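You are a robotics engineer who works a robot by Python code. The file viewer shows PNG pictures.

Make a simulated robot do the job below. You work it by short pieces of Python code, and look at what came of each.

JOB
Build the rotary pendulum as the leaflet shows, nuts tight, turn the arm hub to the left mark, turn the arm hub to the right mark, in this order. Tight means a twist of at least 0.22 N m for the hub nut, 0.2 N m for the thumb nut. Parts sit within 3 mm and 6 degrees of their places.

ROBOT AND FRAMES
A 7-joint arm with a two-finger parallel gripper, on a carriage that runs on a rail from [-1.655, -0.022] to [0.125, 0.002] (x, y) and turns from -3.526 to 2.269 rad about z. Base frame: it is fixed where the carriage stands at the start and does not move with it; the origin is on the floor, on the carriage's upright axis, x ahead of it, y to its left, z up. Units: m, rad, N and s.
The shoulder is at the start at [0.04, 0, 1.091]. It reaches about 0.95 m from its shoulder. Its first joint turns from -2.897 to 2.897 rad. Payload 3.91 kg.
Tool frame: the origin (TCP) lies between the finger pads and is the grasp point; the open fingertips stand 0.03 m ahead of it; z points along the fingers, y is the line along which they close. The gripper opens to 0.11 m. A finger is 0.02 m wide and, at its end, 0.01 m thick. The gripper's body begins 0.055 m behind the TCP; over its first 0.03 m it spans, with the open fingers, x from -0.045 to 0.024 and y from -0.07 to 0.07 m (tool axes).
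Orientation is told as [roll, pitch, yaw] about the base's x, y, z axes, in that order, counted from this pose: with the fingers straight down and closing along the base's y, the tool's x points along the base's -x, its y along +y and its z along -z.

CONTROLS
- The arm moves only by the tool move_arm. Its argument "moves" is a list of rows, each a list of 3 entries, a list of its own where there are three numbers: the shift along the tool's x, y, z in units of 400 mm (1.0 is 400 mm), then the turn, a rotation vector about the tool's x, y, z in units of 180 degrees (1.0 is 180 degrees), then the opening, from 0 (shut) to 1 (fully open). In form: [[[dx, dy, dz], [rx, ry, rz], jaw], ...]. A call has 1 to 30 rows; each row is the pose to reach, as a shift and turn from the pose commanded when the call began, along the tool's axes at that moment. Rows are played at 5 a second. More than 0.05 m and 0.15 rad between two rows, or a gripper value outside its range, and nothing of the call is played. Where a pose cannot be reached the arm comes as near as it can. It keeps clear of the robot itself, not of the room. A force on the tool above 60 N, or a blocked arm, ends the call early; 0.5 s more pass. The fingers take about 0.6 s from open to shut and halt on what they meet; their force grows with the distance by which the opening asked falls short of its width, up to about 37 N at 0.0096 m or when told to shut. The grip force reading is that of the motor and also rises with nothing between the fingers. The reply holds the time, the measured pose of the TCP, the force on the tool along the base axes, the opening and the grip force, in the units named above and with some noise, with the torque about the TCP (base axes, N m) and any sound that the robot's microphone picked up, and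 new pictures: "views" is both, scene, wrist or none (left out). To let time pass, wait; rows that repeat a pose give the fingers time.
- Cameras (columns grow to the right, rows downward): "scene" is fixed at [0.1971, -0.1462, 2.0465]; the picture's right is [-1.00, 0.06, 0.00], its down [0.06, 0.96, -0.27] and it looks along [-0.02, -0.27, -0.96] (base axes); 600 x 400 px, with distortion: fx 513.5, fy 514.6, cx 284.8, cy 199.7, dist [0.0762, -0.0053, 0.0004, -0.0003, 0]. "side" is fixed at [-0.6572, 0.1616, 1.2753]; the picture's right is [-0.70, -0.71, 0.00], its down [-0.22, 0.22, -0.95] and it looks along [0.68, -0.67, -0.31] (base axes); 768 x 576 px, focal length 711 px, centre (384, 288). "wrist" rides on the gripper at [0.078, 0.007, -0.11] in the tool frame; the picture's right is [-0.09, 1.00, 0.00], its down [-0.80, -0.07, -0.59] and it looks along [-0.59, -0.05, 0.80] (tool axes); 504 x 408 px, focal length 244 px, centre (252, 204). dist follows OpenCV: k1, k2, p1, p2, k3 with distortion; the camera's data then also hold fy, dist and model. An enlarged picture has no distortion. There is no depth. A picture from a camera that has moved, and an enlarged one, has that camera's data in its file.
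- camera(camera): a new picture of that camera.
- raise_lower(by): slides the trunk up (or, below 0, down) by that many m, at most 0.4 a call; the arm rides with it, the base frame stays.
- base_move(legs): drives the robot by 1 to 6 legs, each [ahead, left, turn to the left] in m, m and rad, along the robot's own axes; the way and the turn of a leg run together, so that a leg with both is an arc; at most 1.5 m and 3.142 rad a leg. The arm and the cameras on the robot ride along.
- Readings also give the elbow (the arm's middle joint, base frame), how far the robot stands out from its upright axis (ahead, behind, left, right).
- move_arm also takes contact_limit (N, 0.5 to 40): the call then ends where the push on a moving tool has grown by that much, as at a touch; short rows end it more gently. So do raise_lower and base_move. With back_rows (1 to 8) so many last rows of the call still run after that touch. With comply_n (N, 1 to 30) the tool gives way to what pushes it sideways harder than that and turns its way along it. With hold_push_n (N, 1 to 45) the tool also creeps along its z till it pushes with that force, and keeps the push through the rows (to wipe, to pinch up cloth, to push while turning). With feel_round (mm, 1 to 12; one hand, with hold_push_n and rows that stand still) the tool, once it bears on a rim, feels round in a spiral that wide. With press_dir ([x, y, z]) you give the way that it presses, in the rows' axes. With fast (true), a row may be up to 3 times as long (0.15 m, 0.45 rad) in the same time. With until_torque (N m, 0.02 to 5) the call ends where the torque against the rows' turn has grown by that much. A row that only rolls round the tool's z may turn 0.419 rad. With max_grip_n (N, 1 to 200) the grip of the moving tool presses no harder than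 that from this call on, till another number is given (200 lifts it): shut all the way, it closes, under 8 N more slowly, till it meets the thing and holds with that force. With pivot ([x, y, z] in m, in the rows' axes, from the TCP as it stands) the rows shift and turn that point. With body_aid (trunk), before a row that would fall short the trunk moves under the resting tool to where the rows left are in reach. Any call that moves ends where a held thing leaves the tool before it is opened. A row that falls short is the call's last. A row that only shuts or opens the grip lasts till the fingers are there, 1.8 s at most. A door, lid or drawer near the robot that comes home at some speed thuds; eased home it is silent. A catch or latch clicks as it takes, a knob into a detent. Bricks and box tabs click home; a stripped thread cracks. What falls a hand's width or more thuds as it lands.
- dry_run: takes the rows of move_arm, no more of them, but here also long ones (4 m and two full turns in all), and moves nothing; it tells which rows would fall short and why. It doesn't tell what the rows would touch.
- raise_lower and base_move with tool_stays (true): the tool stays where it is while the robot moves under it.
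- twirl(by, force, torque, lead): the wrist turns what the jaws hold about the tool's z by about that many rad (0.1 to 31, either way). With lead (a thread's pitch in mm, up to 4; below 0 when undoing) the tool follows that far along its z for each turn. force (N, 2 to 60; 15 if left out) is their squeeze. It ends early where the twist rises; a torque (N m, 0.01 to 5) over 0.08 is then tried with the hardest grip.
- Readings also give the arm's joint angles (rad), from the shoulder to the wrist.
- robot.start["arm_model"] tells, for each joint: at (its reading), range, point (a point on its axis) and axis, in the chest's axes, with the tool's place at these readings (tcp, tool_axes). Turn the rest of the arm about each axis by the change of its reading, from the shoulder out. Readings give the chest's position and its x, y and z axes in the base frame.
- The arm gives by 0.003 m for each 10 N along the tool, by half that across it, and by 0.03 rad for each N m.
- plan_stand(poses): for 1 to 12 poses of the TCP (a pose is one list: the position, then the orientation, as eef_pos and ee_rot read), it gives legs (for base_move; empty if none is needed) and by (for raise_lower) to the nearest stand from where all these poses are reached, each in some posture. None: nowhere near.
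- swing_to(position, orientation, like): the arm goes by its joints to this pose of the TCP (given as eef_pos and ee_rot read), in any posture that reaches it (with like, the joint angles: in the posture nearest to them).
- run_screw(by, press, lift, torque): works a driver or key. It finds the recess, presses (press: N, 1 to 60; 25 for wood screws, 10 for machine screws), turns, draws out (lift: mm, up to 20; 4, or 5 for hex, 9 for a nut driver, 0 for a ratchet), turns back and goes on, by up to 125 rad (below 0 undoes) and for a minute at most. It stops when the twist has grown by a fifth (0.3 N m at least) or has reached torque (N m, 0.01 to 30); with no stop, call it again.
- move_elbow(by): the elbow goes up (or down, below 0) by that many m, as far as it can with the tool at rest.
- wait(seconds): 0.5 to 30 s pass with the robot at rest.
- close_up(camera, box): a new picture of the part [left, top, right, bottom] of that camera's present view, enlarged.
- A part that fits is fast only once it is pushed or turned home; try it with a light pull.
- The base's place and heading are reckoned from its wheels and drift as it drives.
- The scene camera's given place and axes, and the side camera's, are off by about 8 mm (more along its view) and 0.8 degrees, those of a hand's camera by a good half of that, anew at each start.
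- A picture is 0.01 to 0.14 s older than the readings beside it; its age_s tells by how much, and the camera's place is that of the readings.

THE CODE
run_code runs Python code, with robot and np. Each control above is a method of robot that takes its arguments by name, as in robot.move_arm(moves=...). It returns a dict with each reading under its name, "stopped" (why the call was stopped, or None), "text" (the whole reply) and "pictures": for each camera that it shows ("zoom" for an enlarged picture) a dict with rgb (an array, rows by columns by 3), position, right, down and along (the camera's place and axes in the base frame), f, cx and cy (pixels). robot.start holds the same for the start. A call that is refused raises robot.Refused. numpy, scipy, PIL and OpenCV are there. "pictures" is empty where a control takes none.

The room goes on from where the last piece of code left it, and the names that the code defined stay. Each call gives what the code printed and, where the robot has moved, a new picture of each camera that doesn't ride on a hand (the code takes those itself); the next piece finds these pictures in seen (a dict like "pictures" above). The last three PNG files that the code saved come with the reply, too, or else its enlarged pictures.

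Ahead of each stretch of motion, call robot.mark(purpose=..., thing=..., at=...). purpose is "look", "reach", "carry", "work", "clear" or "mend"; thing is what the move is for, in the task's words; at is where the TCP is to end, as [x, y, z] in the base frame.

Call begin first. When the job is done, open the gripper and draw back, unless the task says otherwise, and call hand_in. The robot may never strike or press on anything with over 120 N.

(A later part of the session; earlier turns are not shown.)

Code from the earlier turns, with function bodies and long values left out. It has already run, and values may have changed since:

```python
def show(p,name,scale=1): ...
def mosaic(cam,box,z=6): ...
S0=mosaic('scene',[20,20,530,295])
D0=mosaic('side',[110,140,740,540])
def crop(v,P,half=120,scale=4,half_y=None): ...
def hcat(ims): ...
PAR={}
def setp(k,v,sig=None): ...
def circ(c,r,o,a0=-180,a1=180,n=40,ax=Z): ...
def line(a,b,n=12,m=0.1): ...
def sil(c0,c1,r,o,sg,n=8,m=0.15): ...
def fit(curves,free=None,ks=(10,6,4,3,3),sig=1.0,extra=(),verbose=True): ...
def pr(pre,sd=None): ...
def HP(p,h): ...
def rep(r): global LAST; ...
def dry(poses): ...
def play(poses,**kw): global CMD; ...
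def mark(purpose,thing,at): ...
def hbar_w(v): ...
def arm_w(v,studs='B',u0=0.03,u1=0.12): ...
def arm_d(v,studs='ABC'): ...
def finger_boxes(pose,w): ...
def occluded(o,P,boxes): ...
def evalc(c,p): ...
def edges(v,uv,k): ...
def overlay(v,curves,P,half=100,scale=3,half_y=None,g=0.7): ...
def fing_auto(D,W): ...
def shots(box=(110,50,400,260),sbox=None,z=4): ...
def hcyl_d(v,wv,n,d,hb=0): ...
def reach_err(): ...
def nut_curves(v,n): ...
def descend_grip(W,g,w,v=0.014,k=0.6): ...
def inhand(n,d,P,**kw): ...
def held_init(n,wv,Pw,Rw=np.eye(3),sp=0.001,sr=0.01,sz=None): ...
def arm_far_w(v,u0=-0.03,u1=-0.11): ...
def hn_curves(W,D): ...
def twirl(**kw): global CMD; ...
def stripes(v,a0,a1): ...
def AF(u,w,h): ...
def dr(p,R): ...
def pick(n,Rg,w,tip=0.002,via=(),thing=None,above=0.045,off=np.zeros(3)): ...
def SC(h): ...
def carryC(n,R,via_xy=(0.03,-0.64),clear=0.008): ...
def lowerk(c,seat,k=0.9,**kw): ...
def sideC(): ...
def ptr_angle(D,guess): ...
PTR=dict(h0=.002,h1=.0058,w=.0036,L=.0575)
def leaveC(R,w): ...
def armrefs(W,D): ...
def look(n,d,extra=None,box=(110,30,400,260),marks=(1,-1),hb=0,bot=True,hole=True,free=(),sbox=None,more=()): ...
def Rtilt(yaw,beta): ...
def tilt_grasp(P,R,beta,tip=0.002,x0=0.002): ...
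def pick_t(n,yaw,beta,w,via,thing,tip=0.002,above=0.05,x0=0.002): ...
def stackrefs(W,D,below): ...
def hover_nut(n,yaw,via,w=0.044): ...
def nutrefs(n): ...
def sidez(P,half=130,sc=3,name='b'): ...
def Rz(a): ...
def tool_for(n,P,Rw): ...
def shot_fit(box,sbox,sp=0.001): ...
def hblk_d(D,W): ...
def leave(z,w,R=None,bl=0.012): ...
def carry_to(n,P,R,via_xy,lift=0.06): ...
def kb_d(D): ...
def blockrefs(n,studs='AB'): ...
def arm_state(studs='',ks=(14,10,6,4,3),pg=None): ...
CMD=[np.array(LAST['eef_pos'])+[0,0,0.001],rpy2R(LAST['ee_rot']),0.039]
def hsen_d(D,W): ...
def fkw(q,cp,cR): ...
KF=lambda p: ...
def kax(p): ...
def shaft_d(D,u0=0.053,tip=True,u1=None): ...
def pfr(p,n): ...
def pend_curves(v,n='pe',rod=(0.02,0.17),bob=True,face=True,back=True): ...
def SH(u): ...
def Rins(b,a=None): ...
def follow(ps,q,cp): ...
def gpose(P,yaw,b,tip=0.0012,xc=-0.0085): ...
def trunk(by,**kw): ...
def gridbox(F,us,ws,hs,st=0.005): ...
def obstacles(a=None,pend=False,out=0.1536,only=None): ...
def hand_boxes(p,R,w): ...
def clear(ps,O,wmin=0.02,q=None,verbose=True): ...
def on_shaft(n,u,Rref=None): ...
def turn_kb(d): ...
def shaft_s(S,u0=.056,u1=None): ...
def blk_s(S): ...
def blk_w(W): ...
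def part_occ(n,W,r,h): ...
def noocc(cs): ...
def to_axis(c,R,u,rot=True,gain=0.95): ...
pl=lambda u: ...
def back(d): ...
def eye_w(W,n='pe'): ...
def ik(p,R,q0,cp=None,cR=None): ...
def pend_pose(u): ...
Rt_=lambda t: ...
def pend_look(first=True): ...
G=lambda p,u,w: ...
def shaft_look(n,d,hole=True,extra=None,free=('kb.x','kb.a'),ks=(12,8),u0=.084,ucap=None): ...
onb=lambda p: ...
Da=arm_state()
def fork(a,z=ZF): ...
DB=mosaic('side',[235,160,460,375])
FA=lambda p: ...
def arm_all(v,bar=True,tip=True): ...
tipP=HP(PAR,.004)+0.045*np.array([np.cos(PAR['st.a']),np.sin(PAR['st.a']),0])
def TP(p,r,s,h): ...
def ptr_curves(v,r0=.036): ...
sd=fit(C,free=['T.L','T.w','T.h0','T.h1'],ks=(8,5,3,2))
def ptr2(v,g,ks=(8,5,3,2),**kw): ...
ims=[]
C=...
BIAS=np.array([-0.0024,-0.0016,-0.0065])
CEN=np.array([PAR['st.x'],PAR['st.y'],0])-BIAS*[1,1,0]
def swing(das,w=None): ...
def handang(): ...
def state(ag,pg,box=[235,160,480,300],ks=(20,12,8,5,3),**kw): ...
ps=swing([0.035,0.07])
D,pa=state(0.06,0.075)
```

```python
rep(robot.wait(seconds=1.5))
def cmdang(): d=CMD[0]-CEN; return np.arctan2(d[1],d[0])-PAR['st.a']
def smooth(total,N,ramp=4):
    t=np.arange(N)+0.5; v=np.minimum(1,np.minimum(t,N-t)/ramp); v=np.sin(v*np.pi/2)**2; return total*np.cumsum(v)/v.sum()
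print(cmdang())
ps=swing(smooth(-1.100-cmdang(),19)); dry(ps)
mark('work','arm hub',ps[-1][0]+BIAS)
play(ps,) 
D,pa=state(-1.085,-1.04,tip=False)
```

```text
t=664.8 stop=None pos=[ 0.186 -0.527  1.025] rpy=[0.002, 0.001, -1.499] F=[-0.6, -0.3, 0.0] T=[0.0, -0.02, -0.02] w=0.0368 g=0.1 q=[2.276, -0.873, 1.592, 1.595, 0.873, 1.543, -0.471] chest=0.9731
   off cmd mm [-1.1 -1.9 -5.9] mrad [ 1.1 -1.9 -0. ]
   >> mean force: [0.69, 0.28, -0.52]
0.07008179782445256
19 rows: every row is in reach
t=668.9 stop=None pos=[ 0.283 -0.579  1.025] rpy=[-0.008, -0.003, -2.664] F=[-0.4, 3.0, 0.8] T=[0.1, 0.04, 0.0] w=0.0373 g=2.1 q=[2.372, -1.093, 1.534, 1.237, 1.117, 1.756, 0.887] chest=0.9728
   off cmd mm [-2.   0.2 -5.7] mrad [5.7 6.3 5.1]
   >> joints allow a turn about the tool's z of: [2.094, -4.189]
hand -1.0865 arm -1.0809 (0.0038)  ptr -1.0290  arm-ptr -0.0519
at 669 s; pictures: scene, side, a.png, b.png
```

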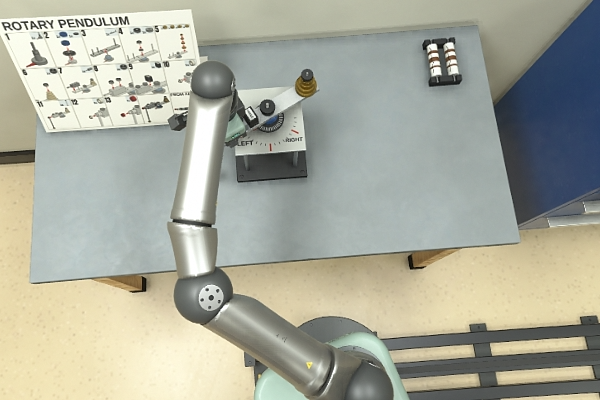

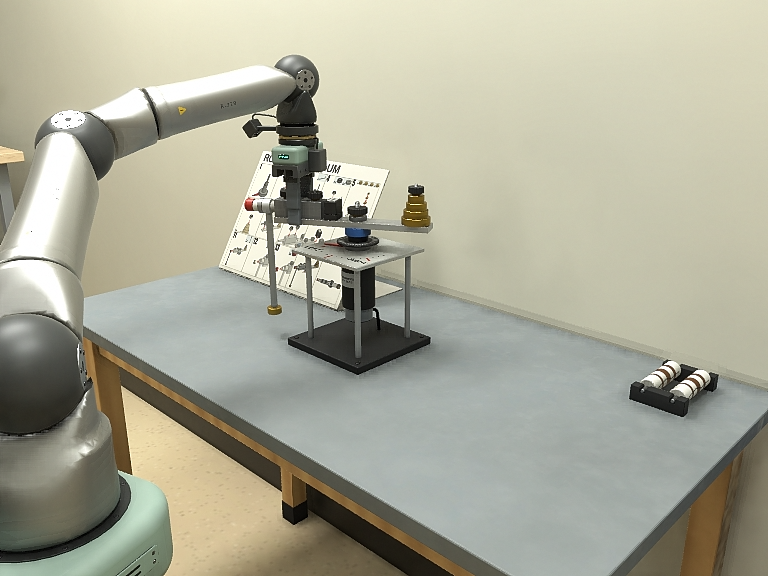

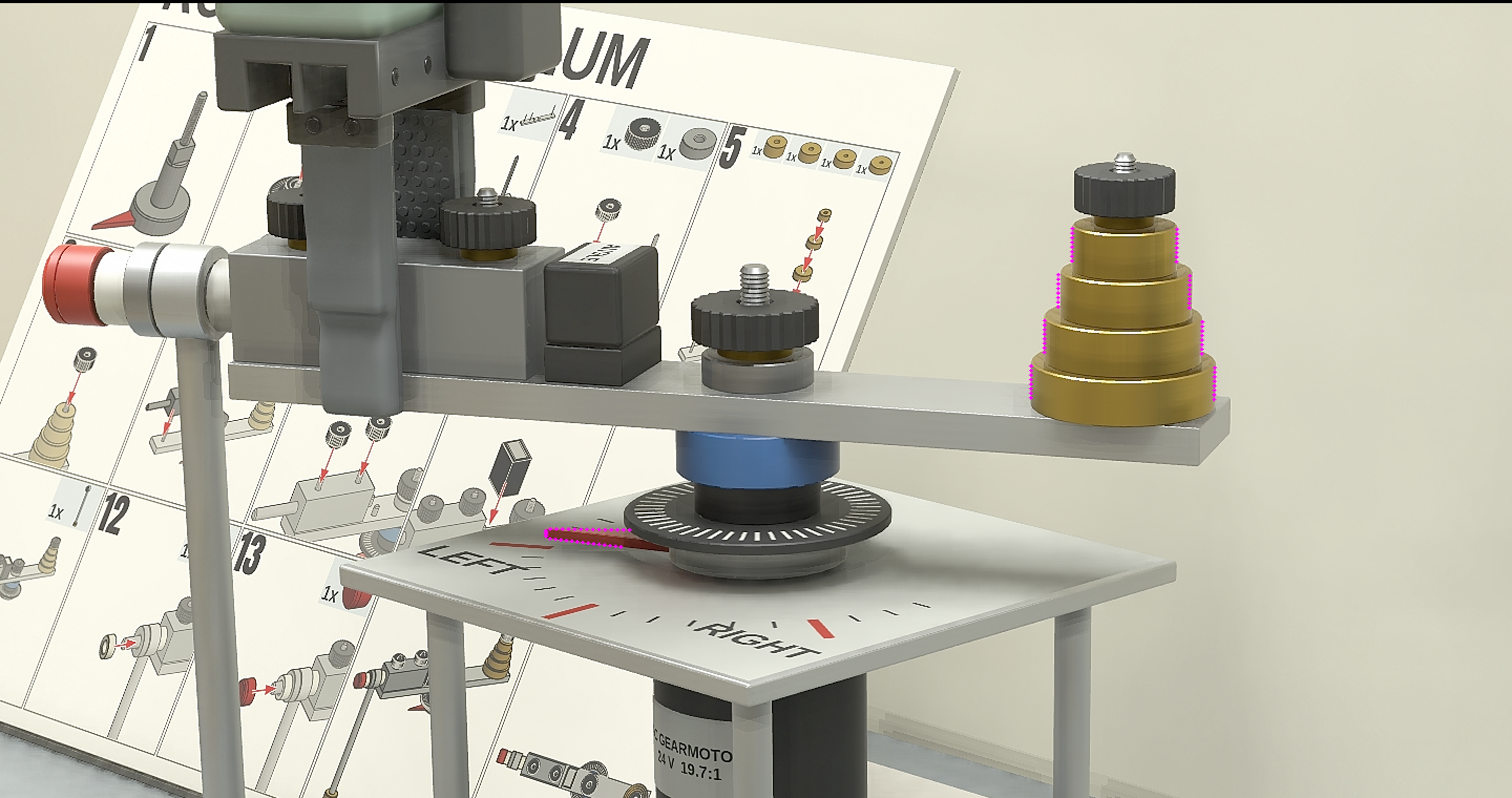

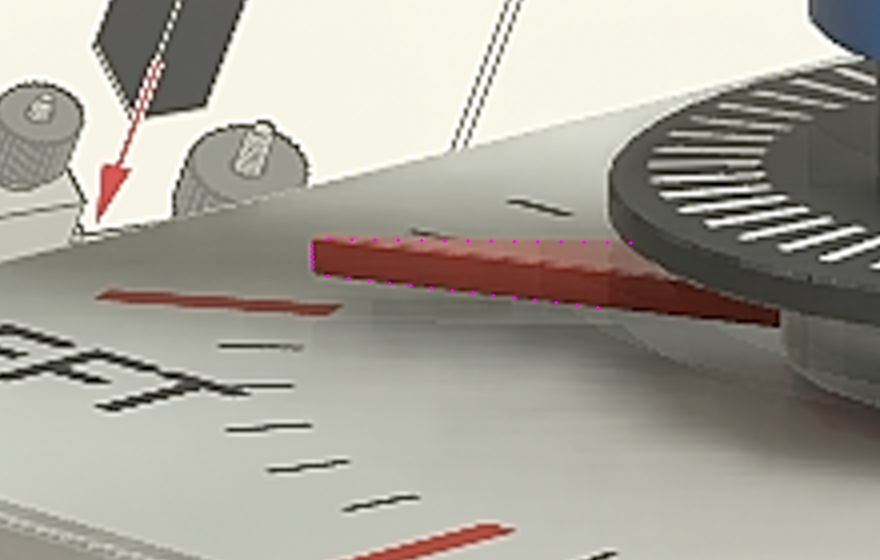

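```python
ps=swing([-0.012]); mark('work','arm hub',ps[-1][0]+BIAS)
play(ps)
rep(robot.wait(seconds=1.5))
D,pa=state(-1.095,-1.045)
S=mosaic('scene',[225,75,325,160]); show(S,'c',1.5)
```

```text
t=669.4 stop=None pos=[ 0.284 -0.581  1.026] rpy=[-0.009, 0.002, -2.676] F=[-3.0, 3.8, -0.6] T=[0.09, 0.05, 0.04] w=0.0373 g=2.9 q=[2.379, -1.093, 1.539, 1.229, 1.122, 1.761, 0.901] chest=0.9728
   off cmd mm [-1.7 -1.3 -4.4] mrad [8.9 2.2 5.1]
   >> joints allow a turn about the tool's z of: [2.094, -4.189]
t=670.9 stop=None pos=[ 0.284 -0.581  1.026] rpy=[-0.009, 0.002, -2.678] F=[-1.8, 2.2, 0.0] T=[0.06, 0.03, 0.04] w=0.0372 g=1.6 q=[2.379, -1.094, 1.538, 1.229, 1.122, 1.761, 0.902] chest=0.9728
   off cmd mm [-1.7 -1.3 -4.4] mrad [8.9 2.2 3.1]
   >> mean force: [-1.54, 3.03, -0.33]
hand -1.1123 arm -1.0976 (0.0012)  ptr -1.0433  arm-ptr -0.0542
at 671 s; pictures: scene, side, a.png, b.png, c.png
```

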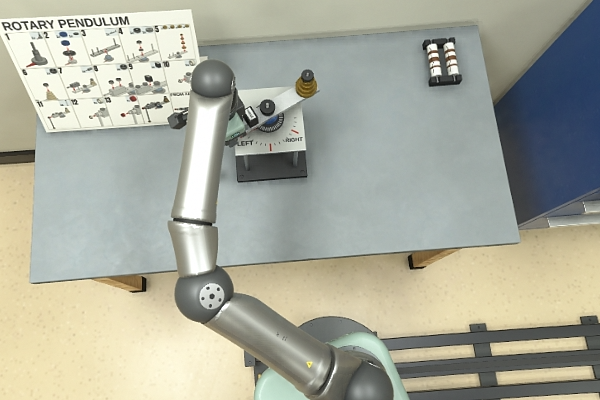

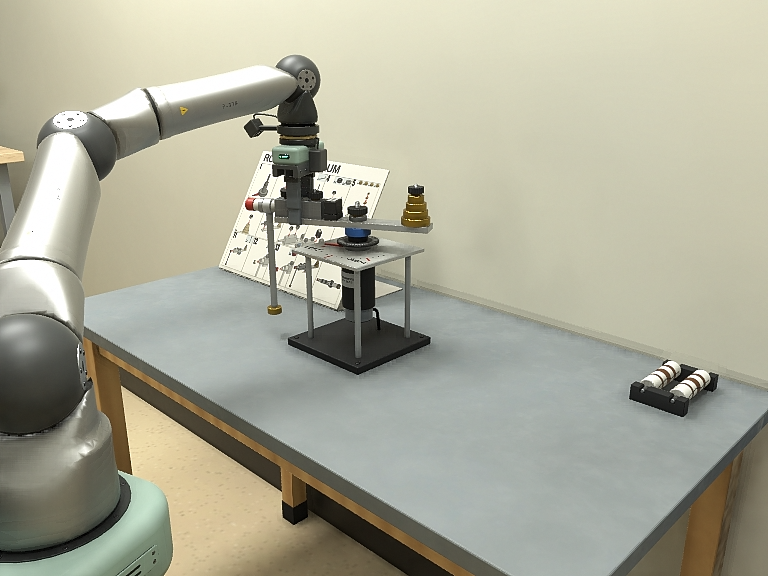

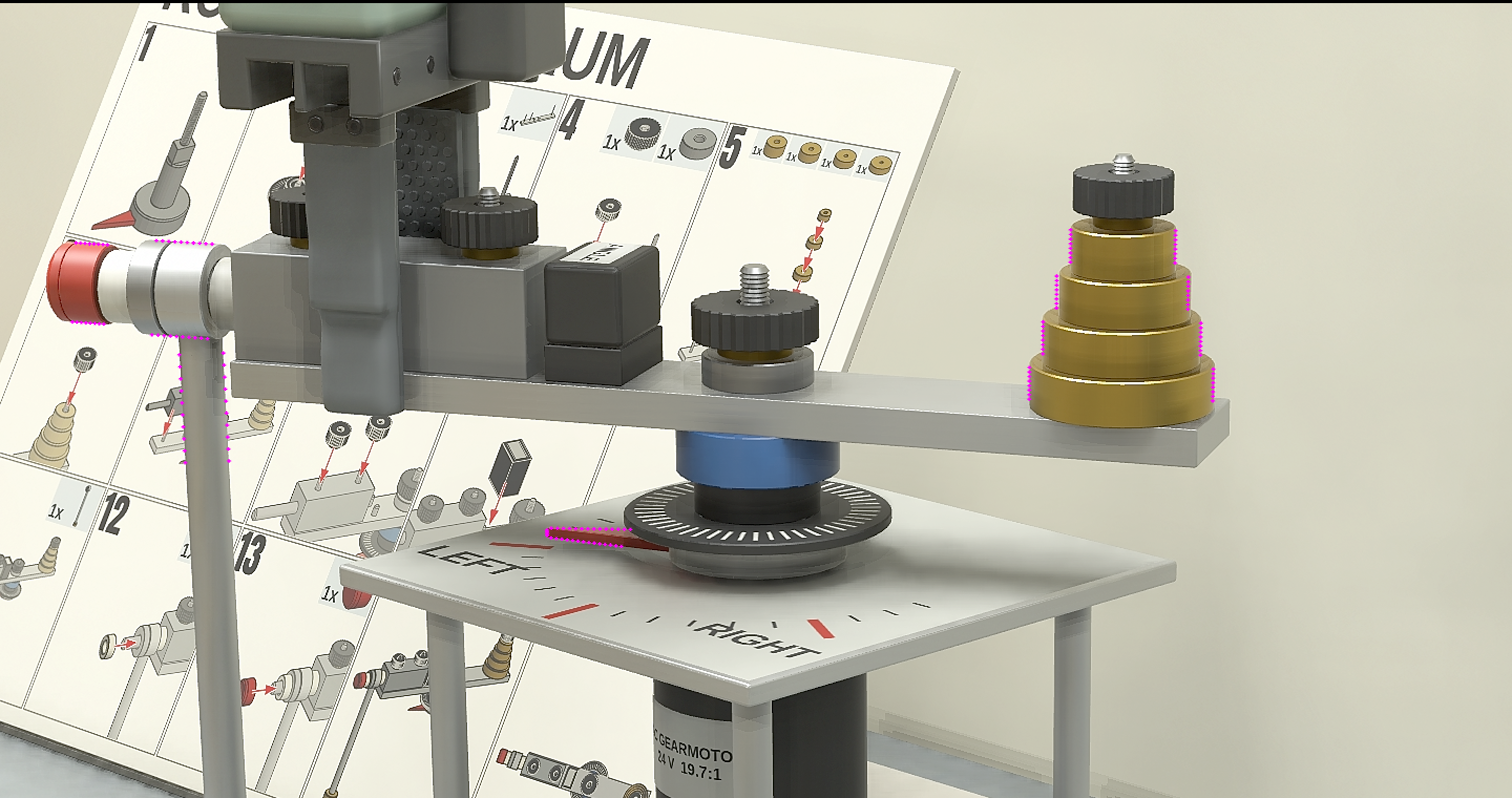

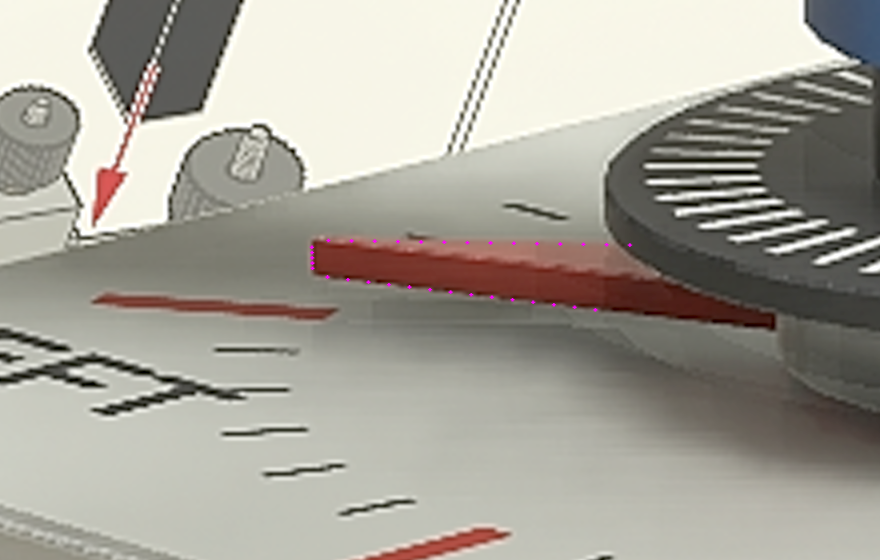

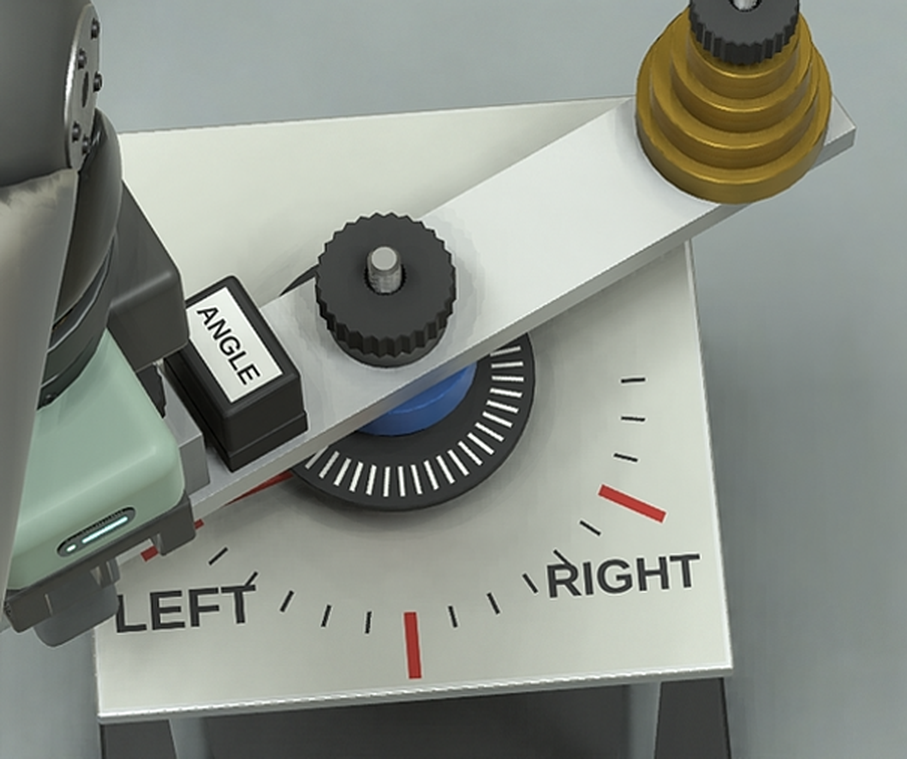

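```python
print(cmdang())
ps=swing(smooth(1.140-cmdang(),29,5)); dry(ps)
mark('work','arm hub',ps[-1][0]+BIAS)
play(ps)
D,pa=state(handang()-0.008,handang()-0.055,box=[235,160,480,320],tip=False)
```

```text
-1.1119999999999992
29 rows: every row is in reach
t=676.9 stop=None pos=[ 0.103 -0.586  1.025] rpy=[0.009, 0.004, -0.435] F=[2.4, 3.1, -2.4] T=[0.02, -0.04, -0.04] w=0.0373 g=1.9 q=[2.62, -0.763, 1.89, 1.421, 0.716, 1.473, -1.538] chest=0.9731
   off cmd mm [-0.7 -0.3 -5.3] mrad [ 9.8 -0.1 -5.9]
   >> joints allow a turn about the tool's z of: [4.712, -1.571]
hand 1.1215 arm 1.1196 (0.0012)  ptr 1.0696  arm-ptr 0.0499
at 677 s; pictures: scene, side, a.png, b.png
```

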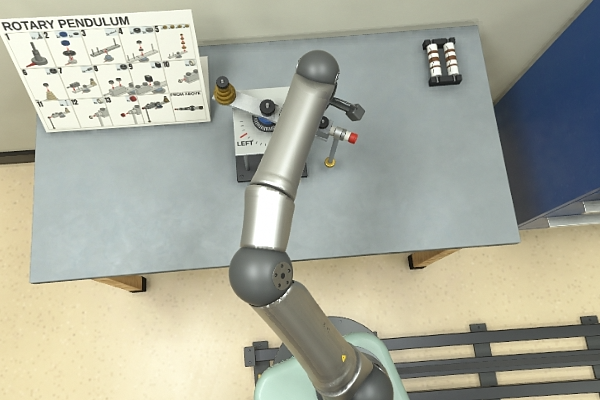

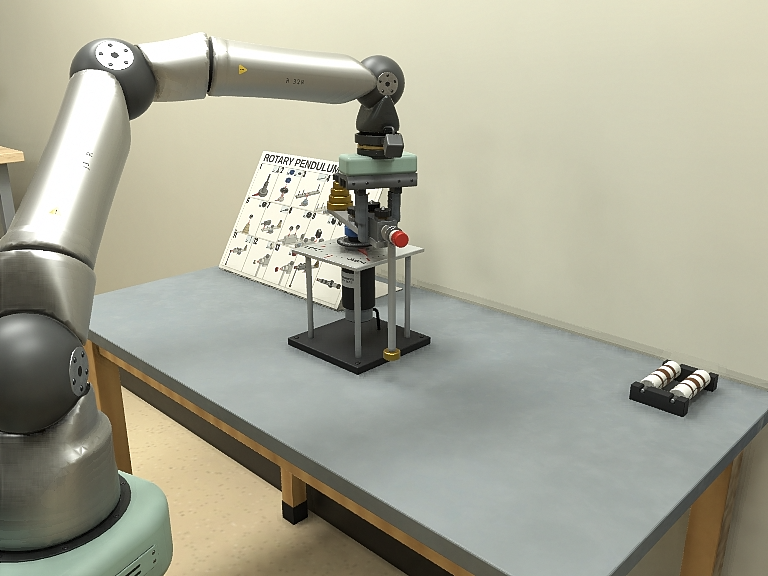

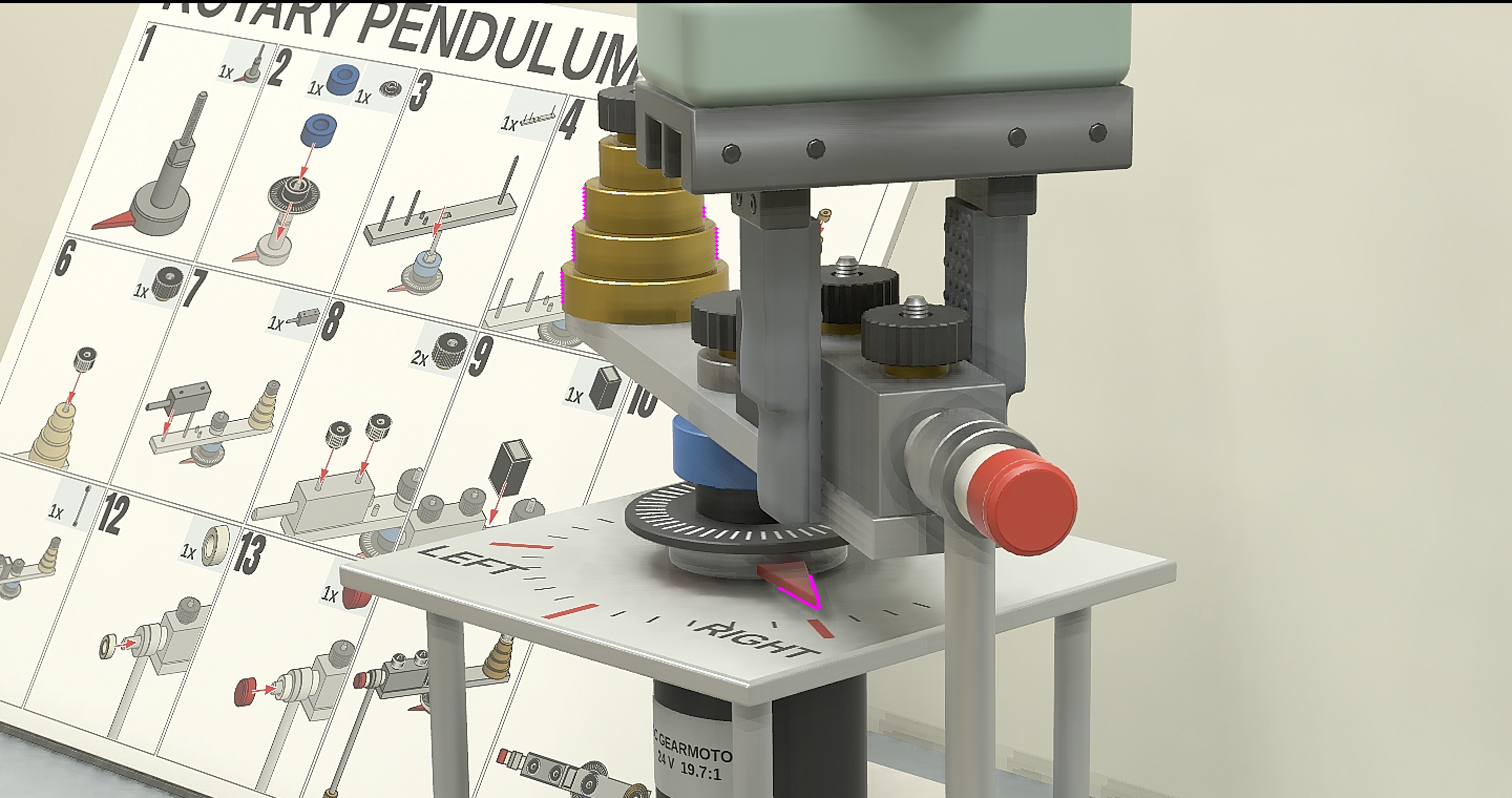

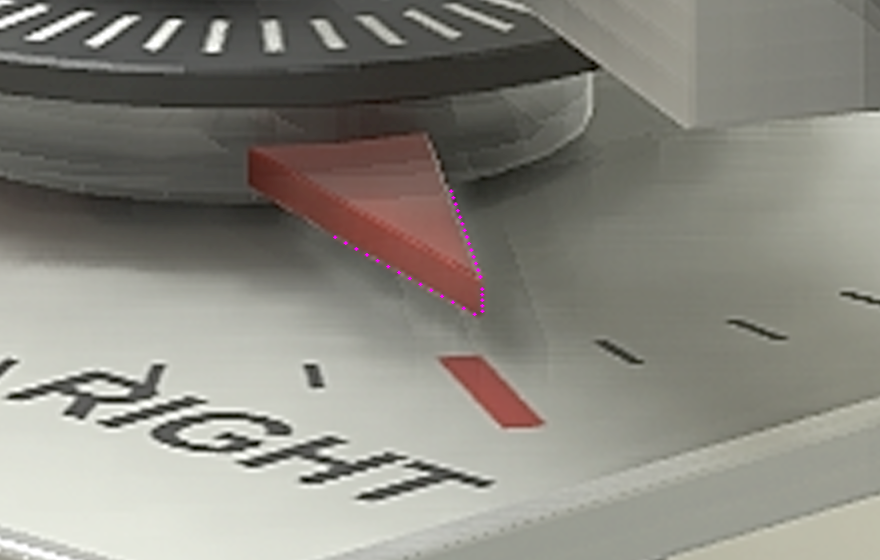

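```python
ps=swing([-0.06,-0.106]); mark('work','arm hub',ps[-1][0]+BIAS)
play(ps)
D,pa=state(handang()+0.008,1.045,box=[235,160,480,320],tip=False)
```

```text
t=677.8 stop=None pos=[ 0.106 -0.579  1.026] rpy=[0.003, 0.002, -0.529] F=[0.1, -4.0, -0.7] T=[-0.09, 0.03, 0.04] w=0.0372 g=2.2 q=[2.578, -0.757, 1.857, 1.457, 0.724, 1.461, -1.452] chest=0.9731
   off cmd mm [-2.1 -2.9 -5. ] mrad [3.6 0.2 6.1]
   >> joints allow a turn about the tool's z of: [4.712, -1.745]
hand 1.0439 arm 1.0440 (0.0018)  ptr 1.0205  arm-ptr 0.0234
at 678 s; pictures: scene, side, a.png, b.png
```

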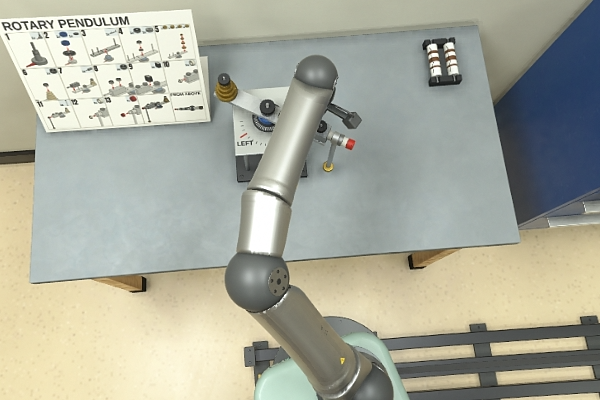

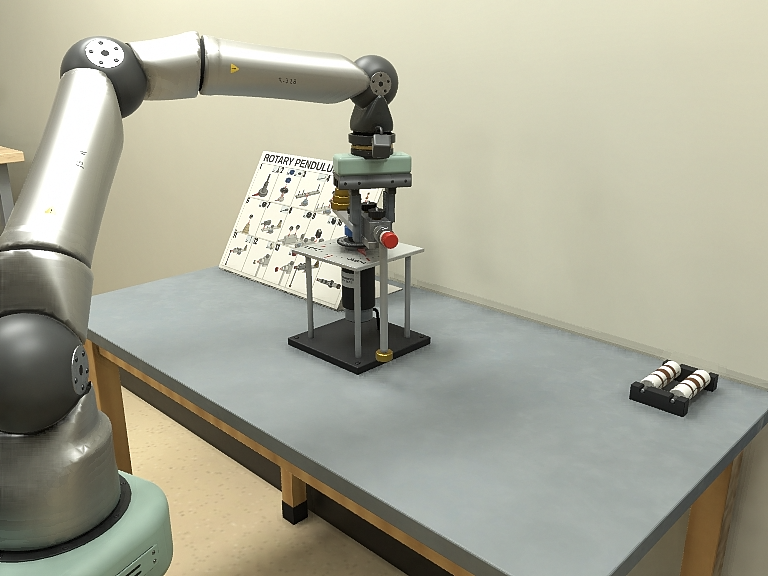

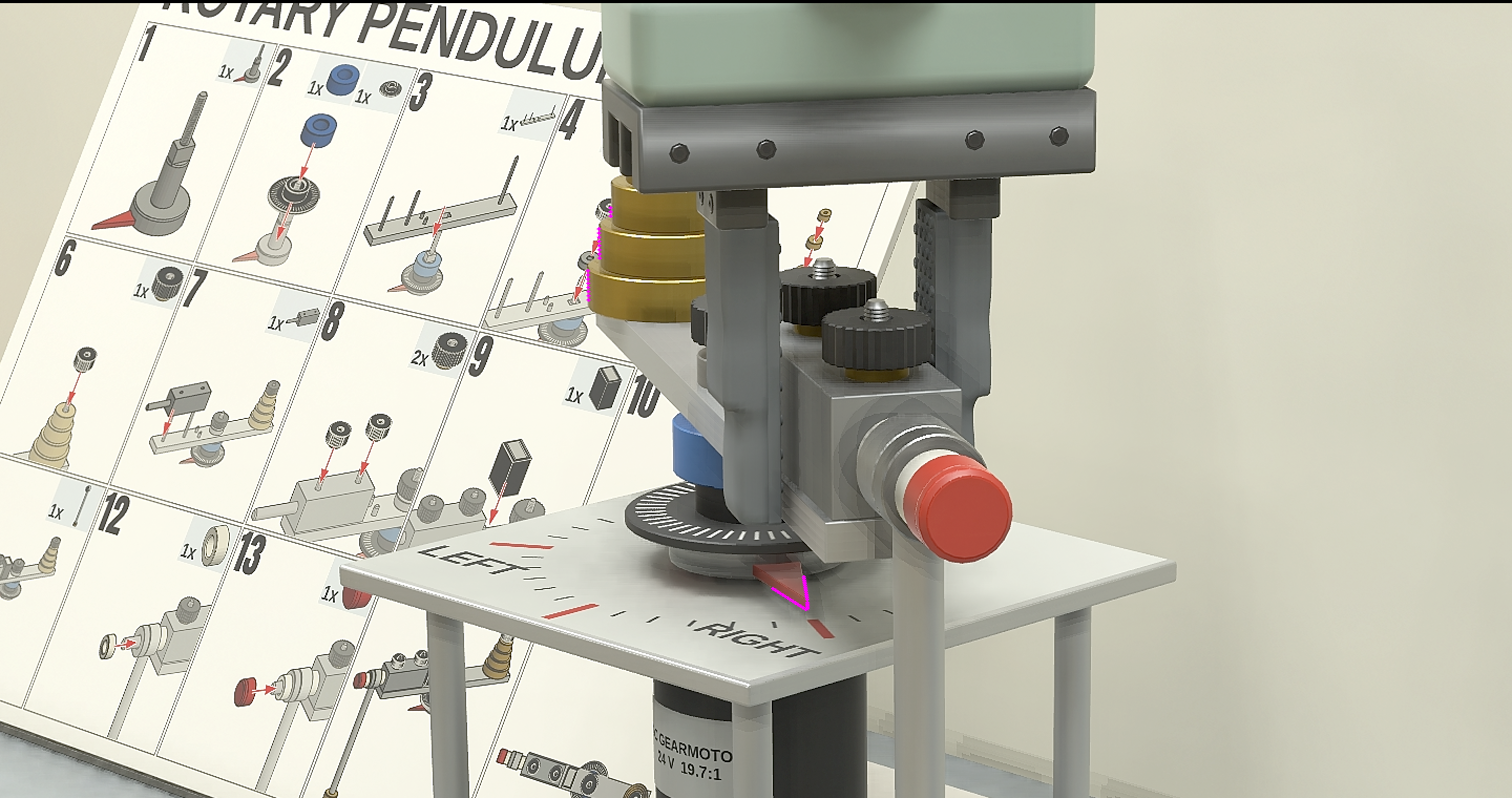

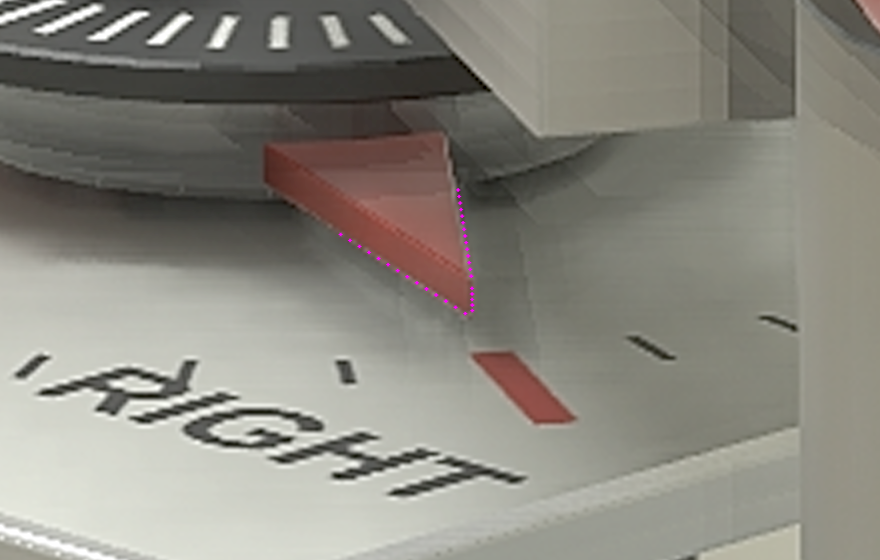

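```python
rep(robot.wait(seconds=1.5))
D,pa=state(handang()+0.002,1.02,box=[235,160,480,320],tip=False)
def cap_ang(D,g):
    PAR['arm.a']=g; ax=lambda p,u:FA(p)(u,p['Q.w'],p['Q.h'])
    C=noocc([(D,lambda p,o:circ(ax(p,.2010),p['cap.r'],o,100,260,24,ax(p,1)-ax(p,0))),(D,lambda p,o:circ(ax(p,.189),p['cap.r'],o,-60,60,20,ax(p,1)-ax(p,0)))]+[(D,lambda p,o,s=s:sil(ax(p,p['Q.ur'])-[0,0,.03],ax(p,p['Q.ur'])-[0,0,.06],p['P.rr'],o,s,10,.05)) for s in (1,-1)])
    fit(C,free=['arm.a'],ks=(12,8,5,3),verbose=False); show(overlay(D,C,ax(PAR,.18)-[0,0,.02],150,2.5),'c'); return PAR['arm.a']
a=cap_ang(D,PAR['arm.a']); print('by cap and rod',a-PAR['st.a'],a-pa)
```

```text
t=679.6 stop=None pos=[ 0.107 -0.578  1.026] rpy=[0.006, 0.003, -0.531] F=[0.1, 0.1, -0.3] T=[-0.02, 0.01, 0.02] w=0.0368 g=0.3 q=[2.578, -0.757, 1.857, 1.457, 0.724, 1.466, -1.45] chest=0.9731
   off cmd mm [-1.2 -2.1 -4.7] mrad [ 6.7 -0.5  4.1]
   >> mean force: [-0.64, -0.74, -0.06]
hand 1.0325 arm 1.0359 (0.0017)  ptr 1.0205  arm-ptr 0.0154
by cap and rod 1.0347139568783614 0.014187703589326528
at 680 s; pictures: scene, side, a.png, b.png, c.png
```

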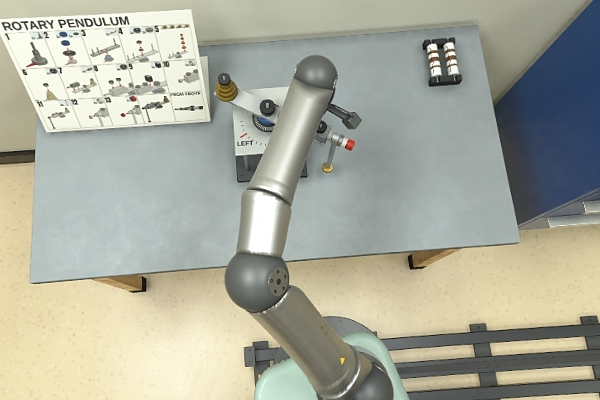

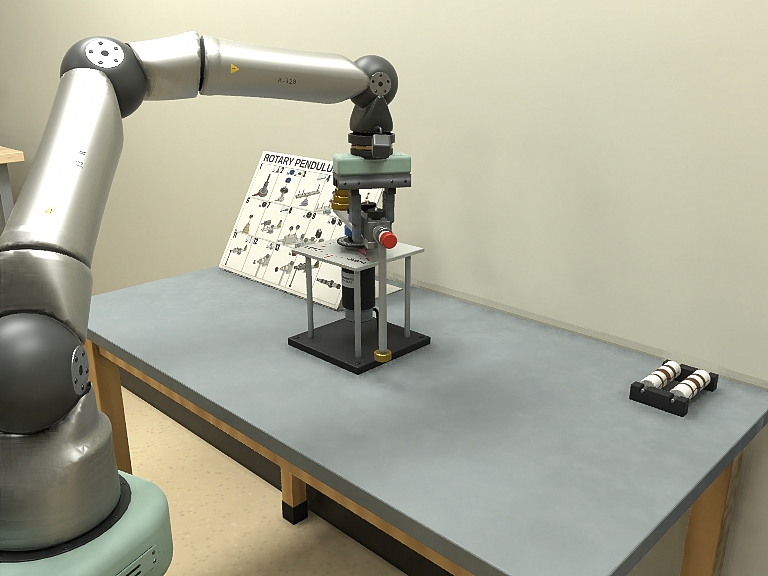

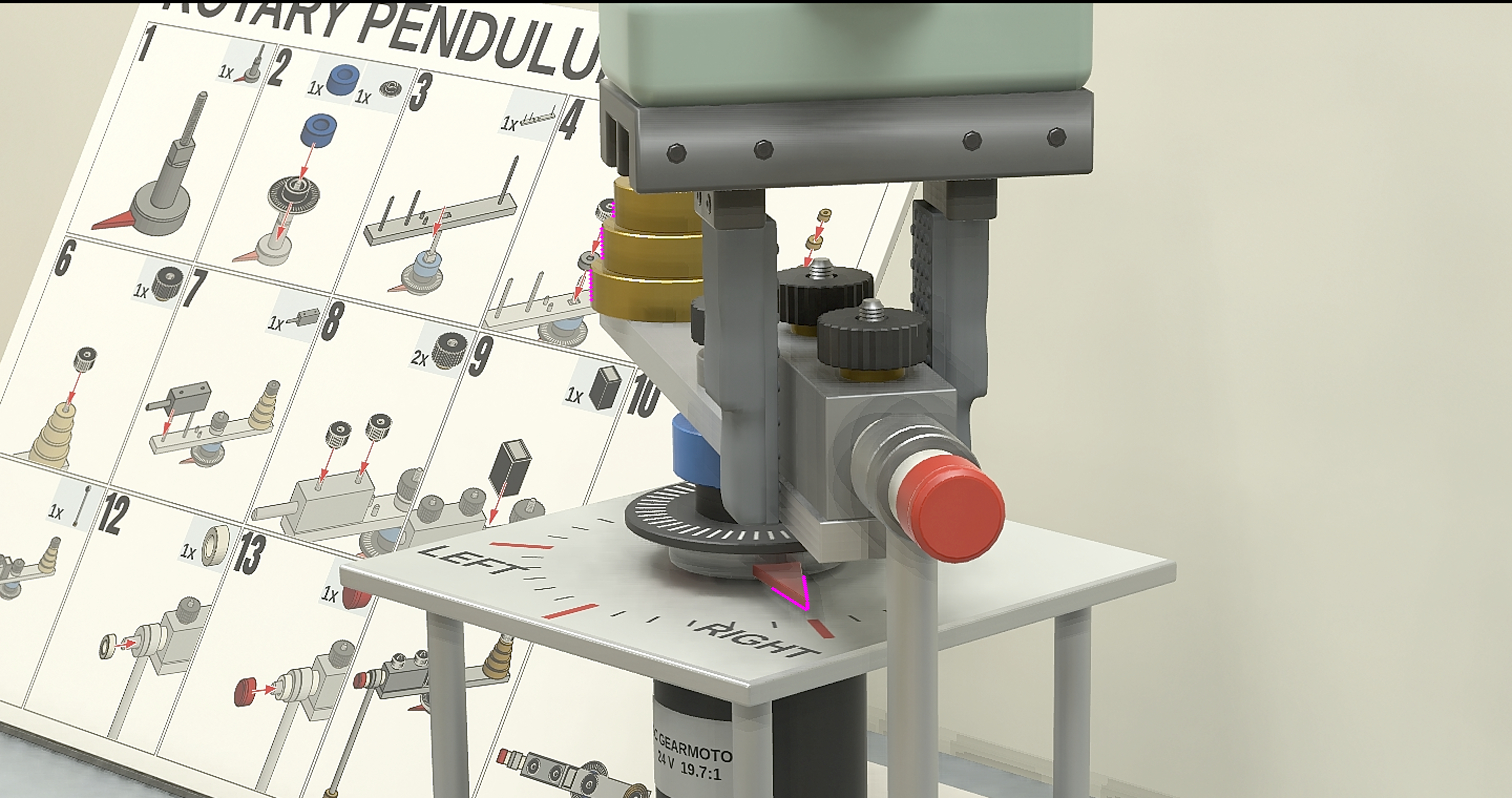

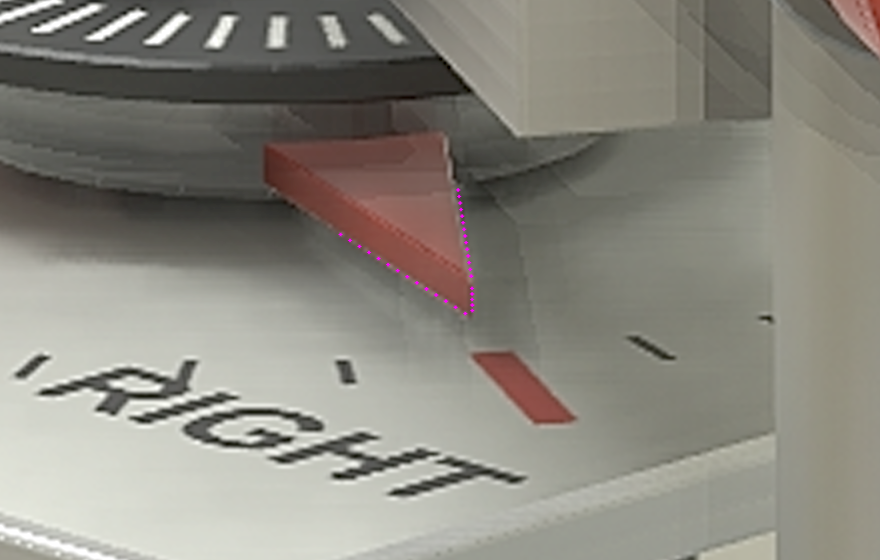

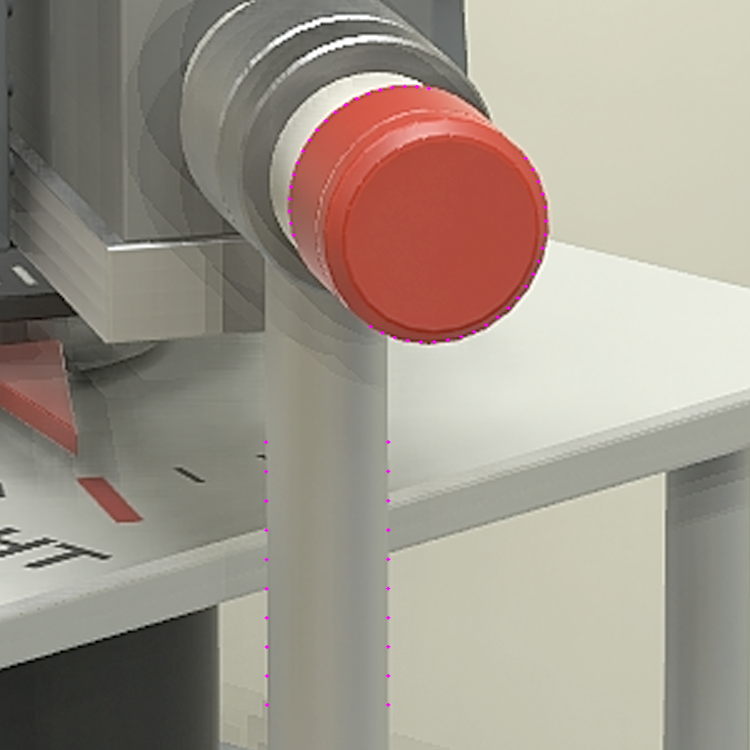

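```python
ps=swing([0.037,0.073]); mark('work','arm hub',ps[-1][0]+BIAS)
play(ps)
D,pa=state(handang()-0.004,1.045,box=[235,160,480,320],tip=False)
a=cap_ang(D,PAR['arm.a']); print('by cap and rod',a-PAR['st.a'],a-pa,'cmd',cmdang())
```

```text
t=680.6 stop=None pos=[ 0.105 -0.584  1.026] rpy=[0.014, 0.005, -0.466] F=[-0.2, 4.2, 0.1] T=[0.09, -0.02, 0.08] w=0.0371 g=2.3 q=[2.609, -0.763, 1.881, 1.429, 0.719, 1.475, -1.508] chest=0.9731
   off cmd mm [-0.4 -2.1 -4.9] mrad [14.8 -1.8 -4. ]
   >> joints allow a turn about the tool's z of: [4.712, -1.745]
hand 1.1032 arm 1.0906 (0.0013)  ptr 1.0492  arm-ptr 0.0415
by cap and rod 1.0926278784698726 0.04344188417224881 cmd 1.1069999999999993
at 681 s; pictures: scene, side, a.png, b.png, c.png
```

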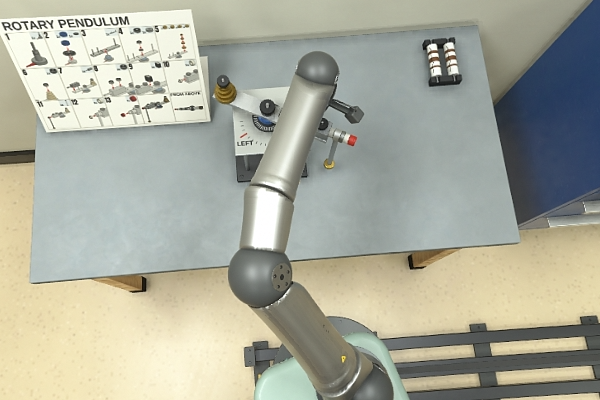

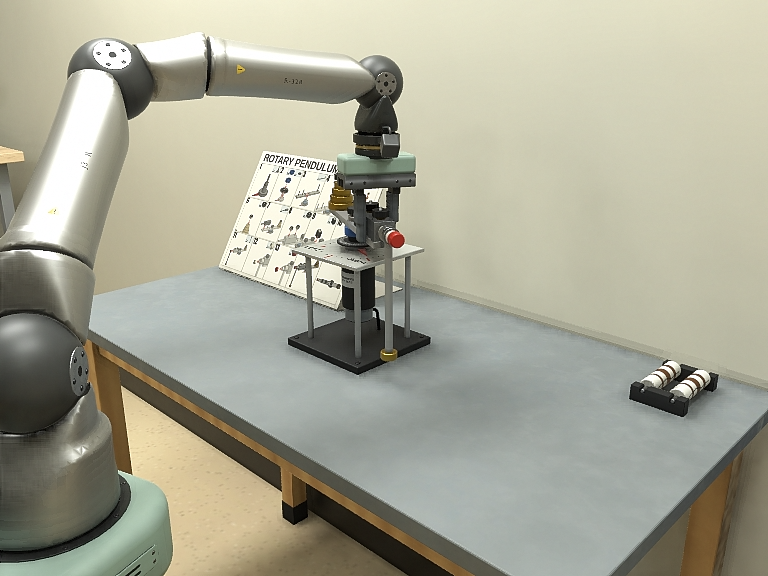

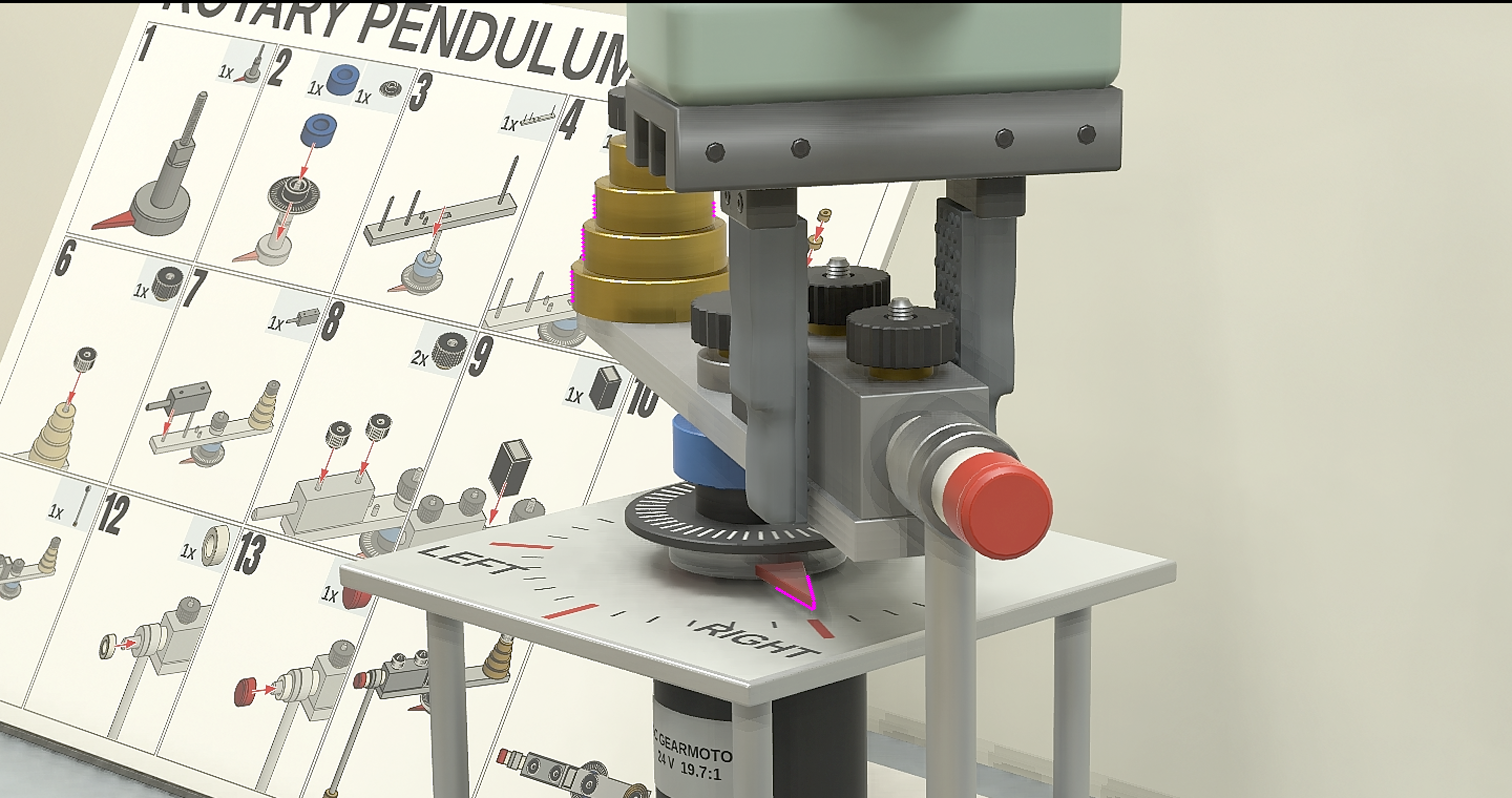

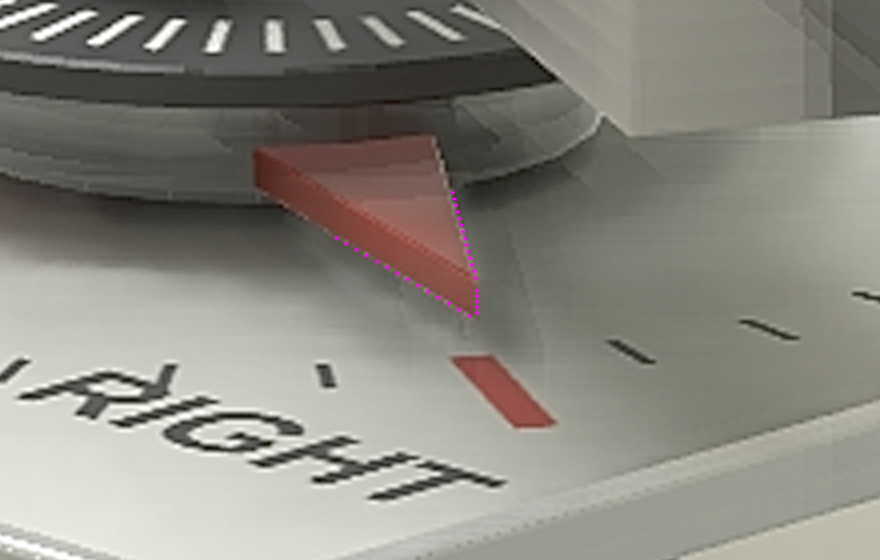

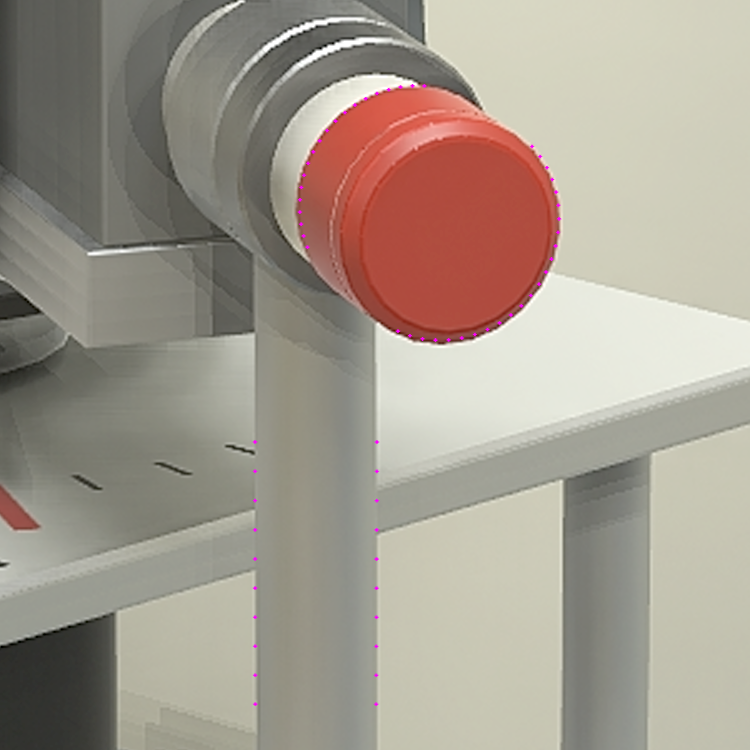

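```python
ps=swing(np.r_[-0.015,np.linspace(-0.015,-0.060,17)[1:]]); mark('work','arm hub',ps[-1][0]+BIAS)
play(ps)
D,pa=state(handang()+0.004,1.045,box=[235,160,480,320],tip=False)
a=cap_ang(D,PAR['arm.a']); print('by cap and rod',a-PAR['st.a'],a-pa,'cmd',cmdang())
```

```text
t=684.3 stop=None pos=[ 0.106 -0.579  1.025] rpy=[-0.001, 0.001, -0.522] F=[-2.5, -1.8, -0.4] T=[-0.07, 0.05, 0.02] w=0.037 g=1.0 q=[2.578, -0.757, 1.857, 1.459, 0.723, 1.457, -1.457] chest=0.9731
   off cmd mm [-1.7 -2.5 -5.6] mrad [-0.4  1.4  0.1]
   >> joints allow a turn about the tool's z of: [4.712, -1.745]
hand 1.0515 arm 1.0522 (0.0019)  ptr 1.0486  arm-ptr 0.0036
by cap and rod 1.051495922767356 0.0029397764428340523 cmd 1.0469999999999993
at 684 s; pictures: scene, side, a.png, b.png, c.png
```

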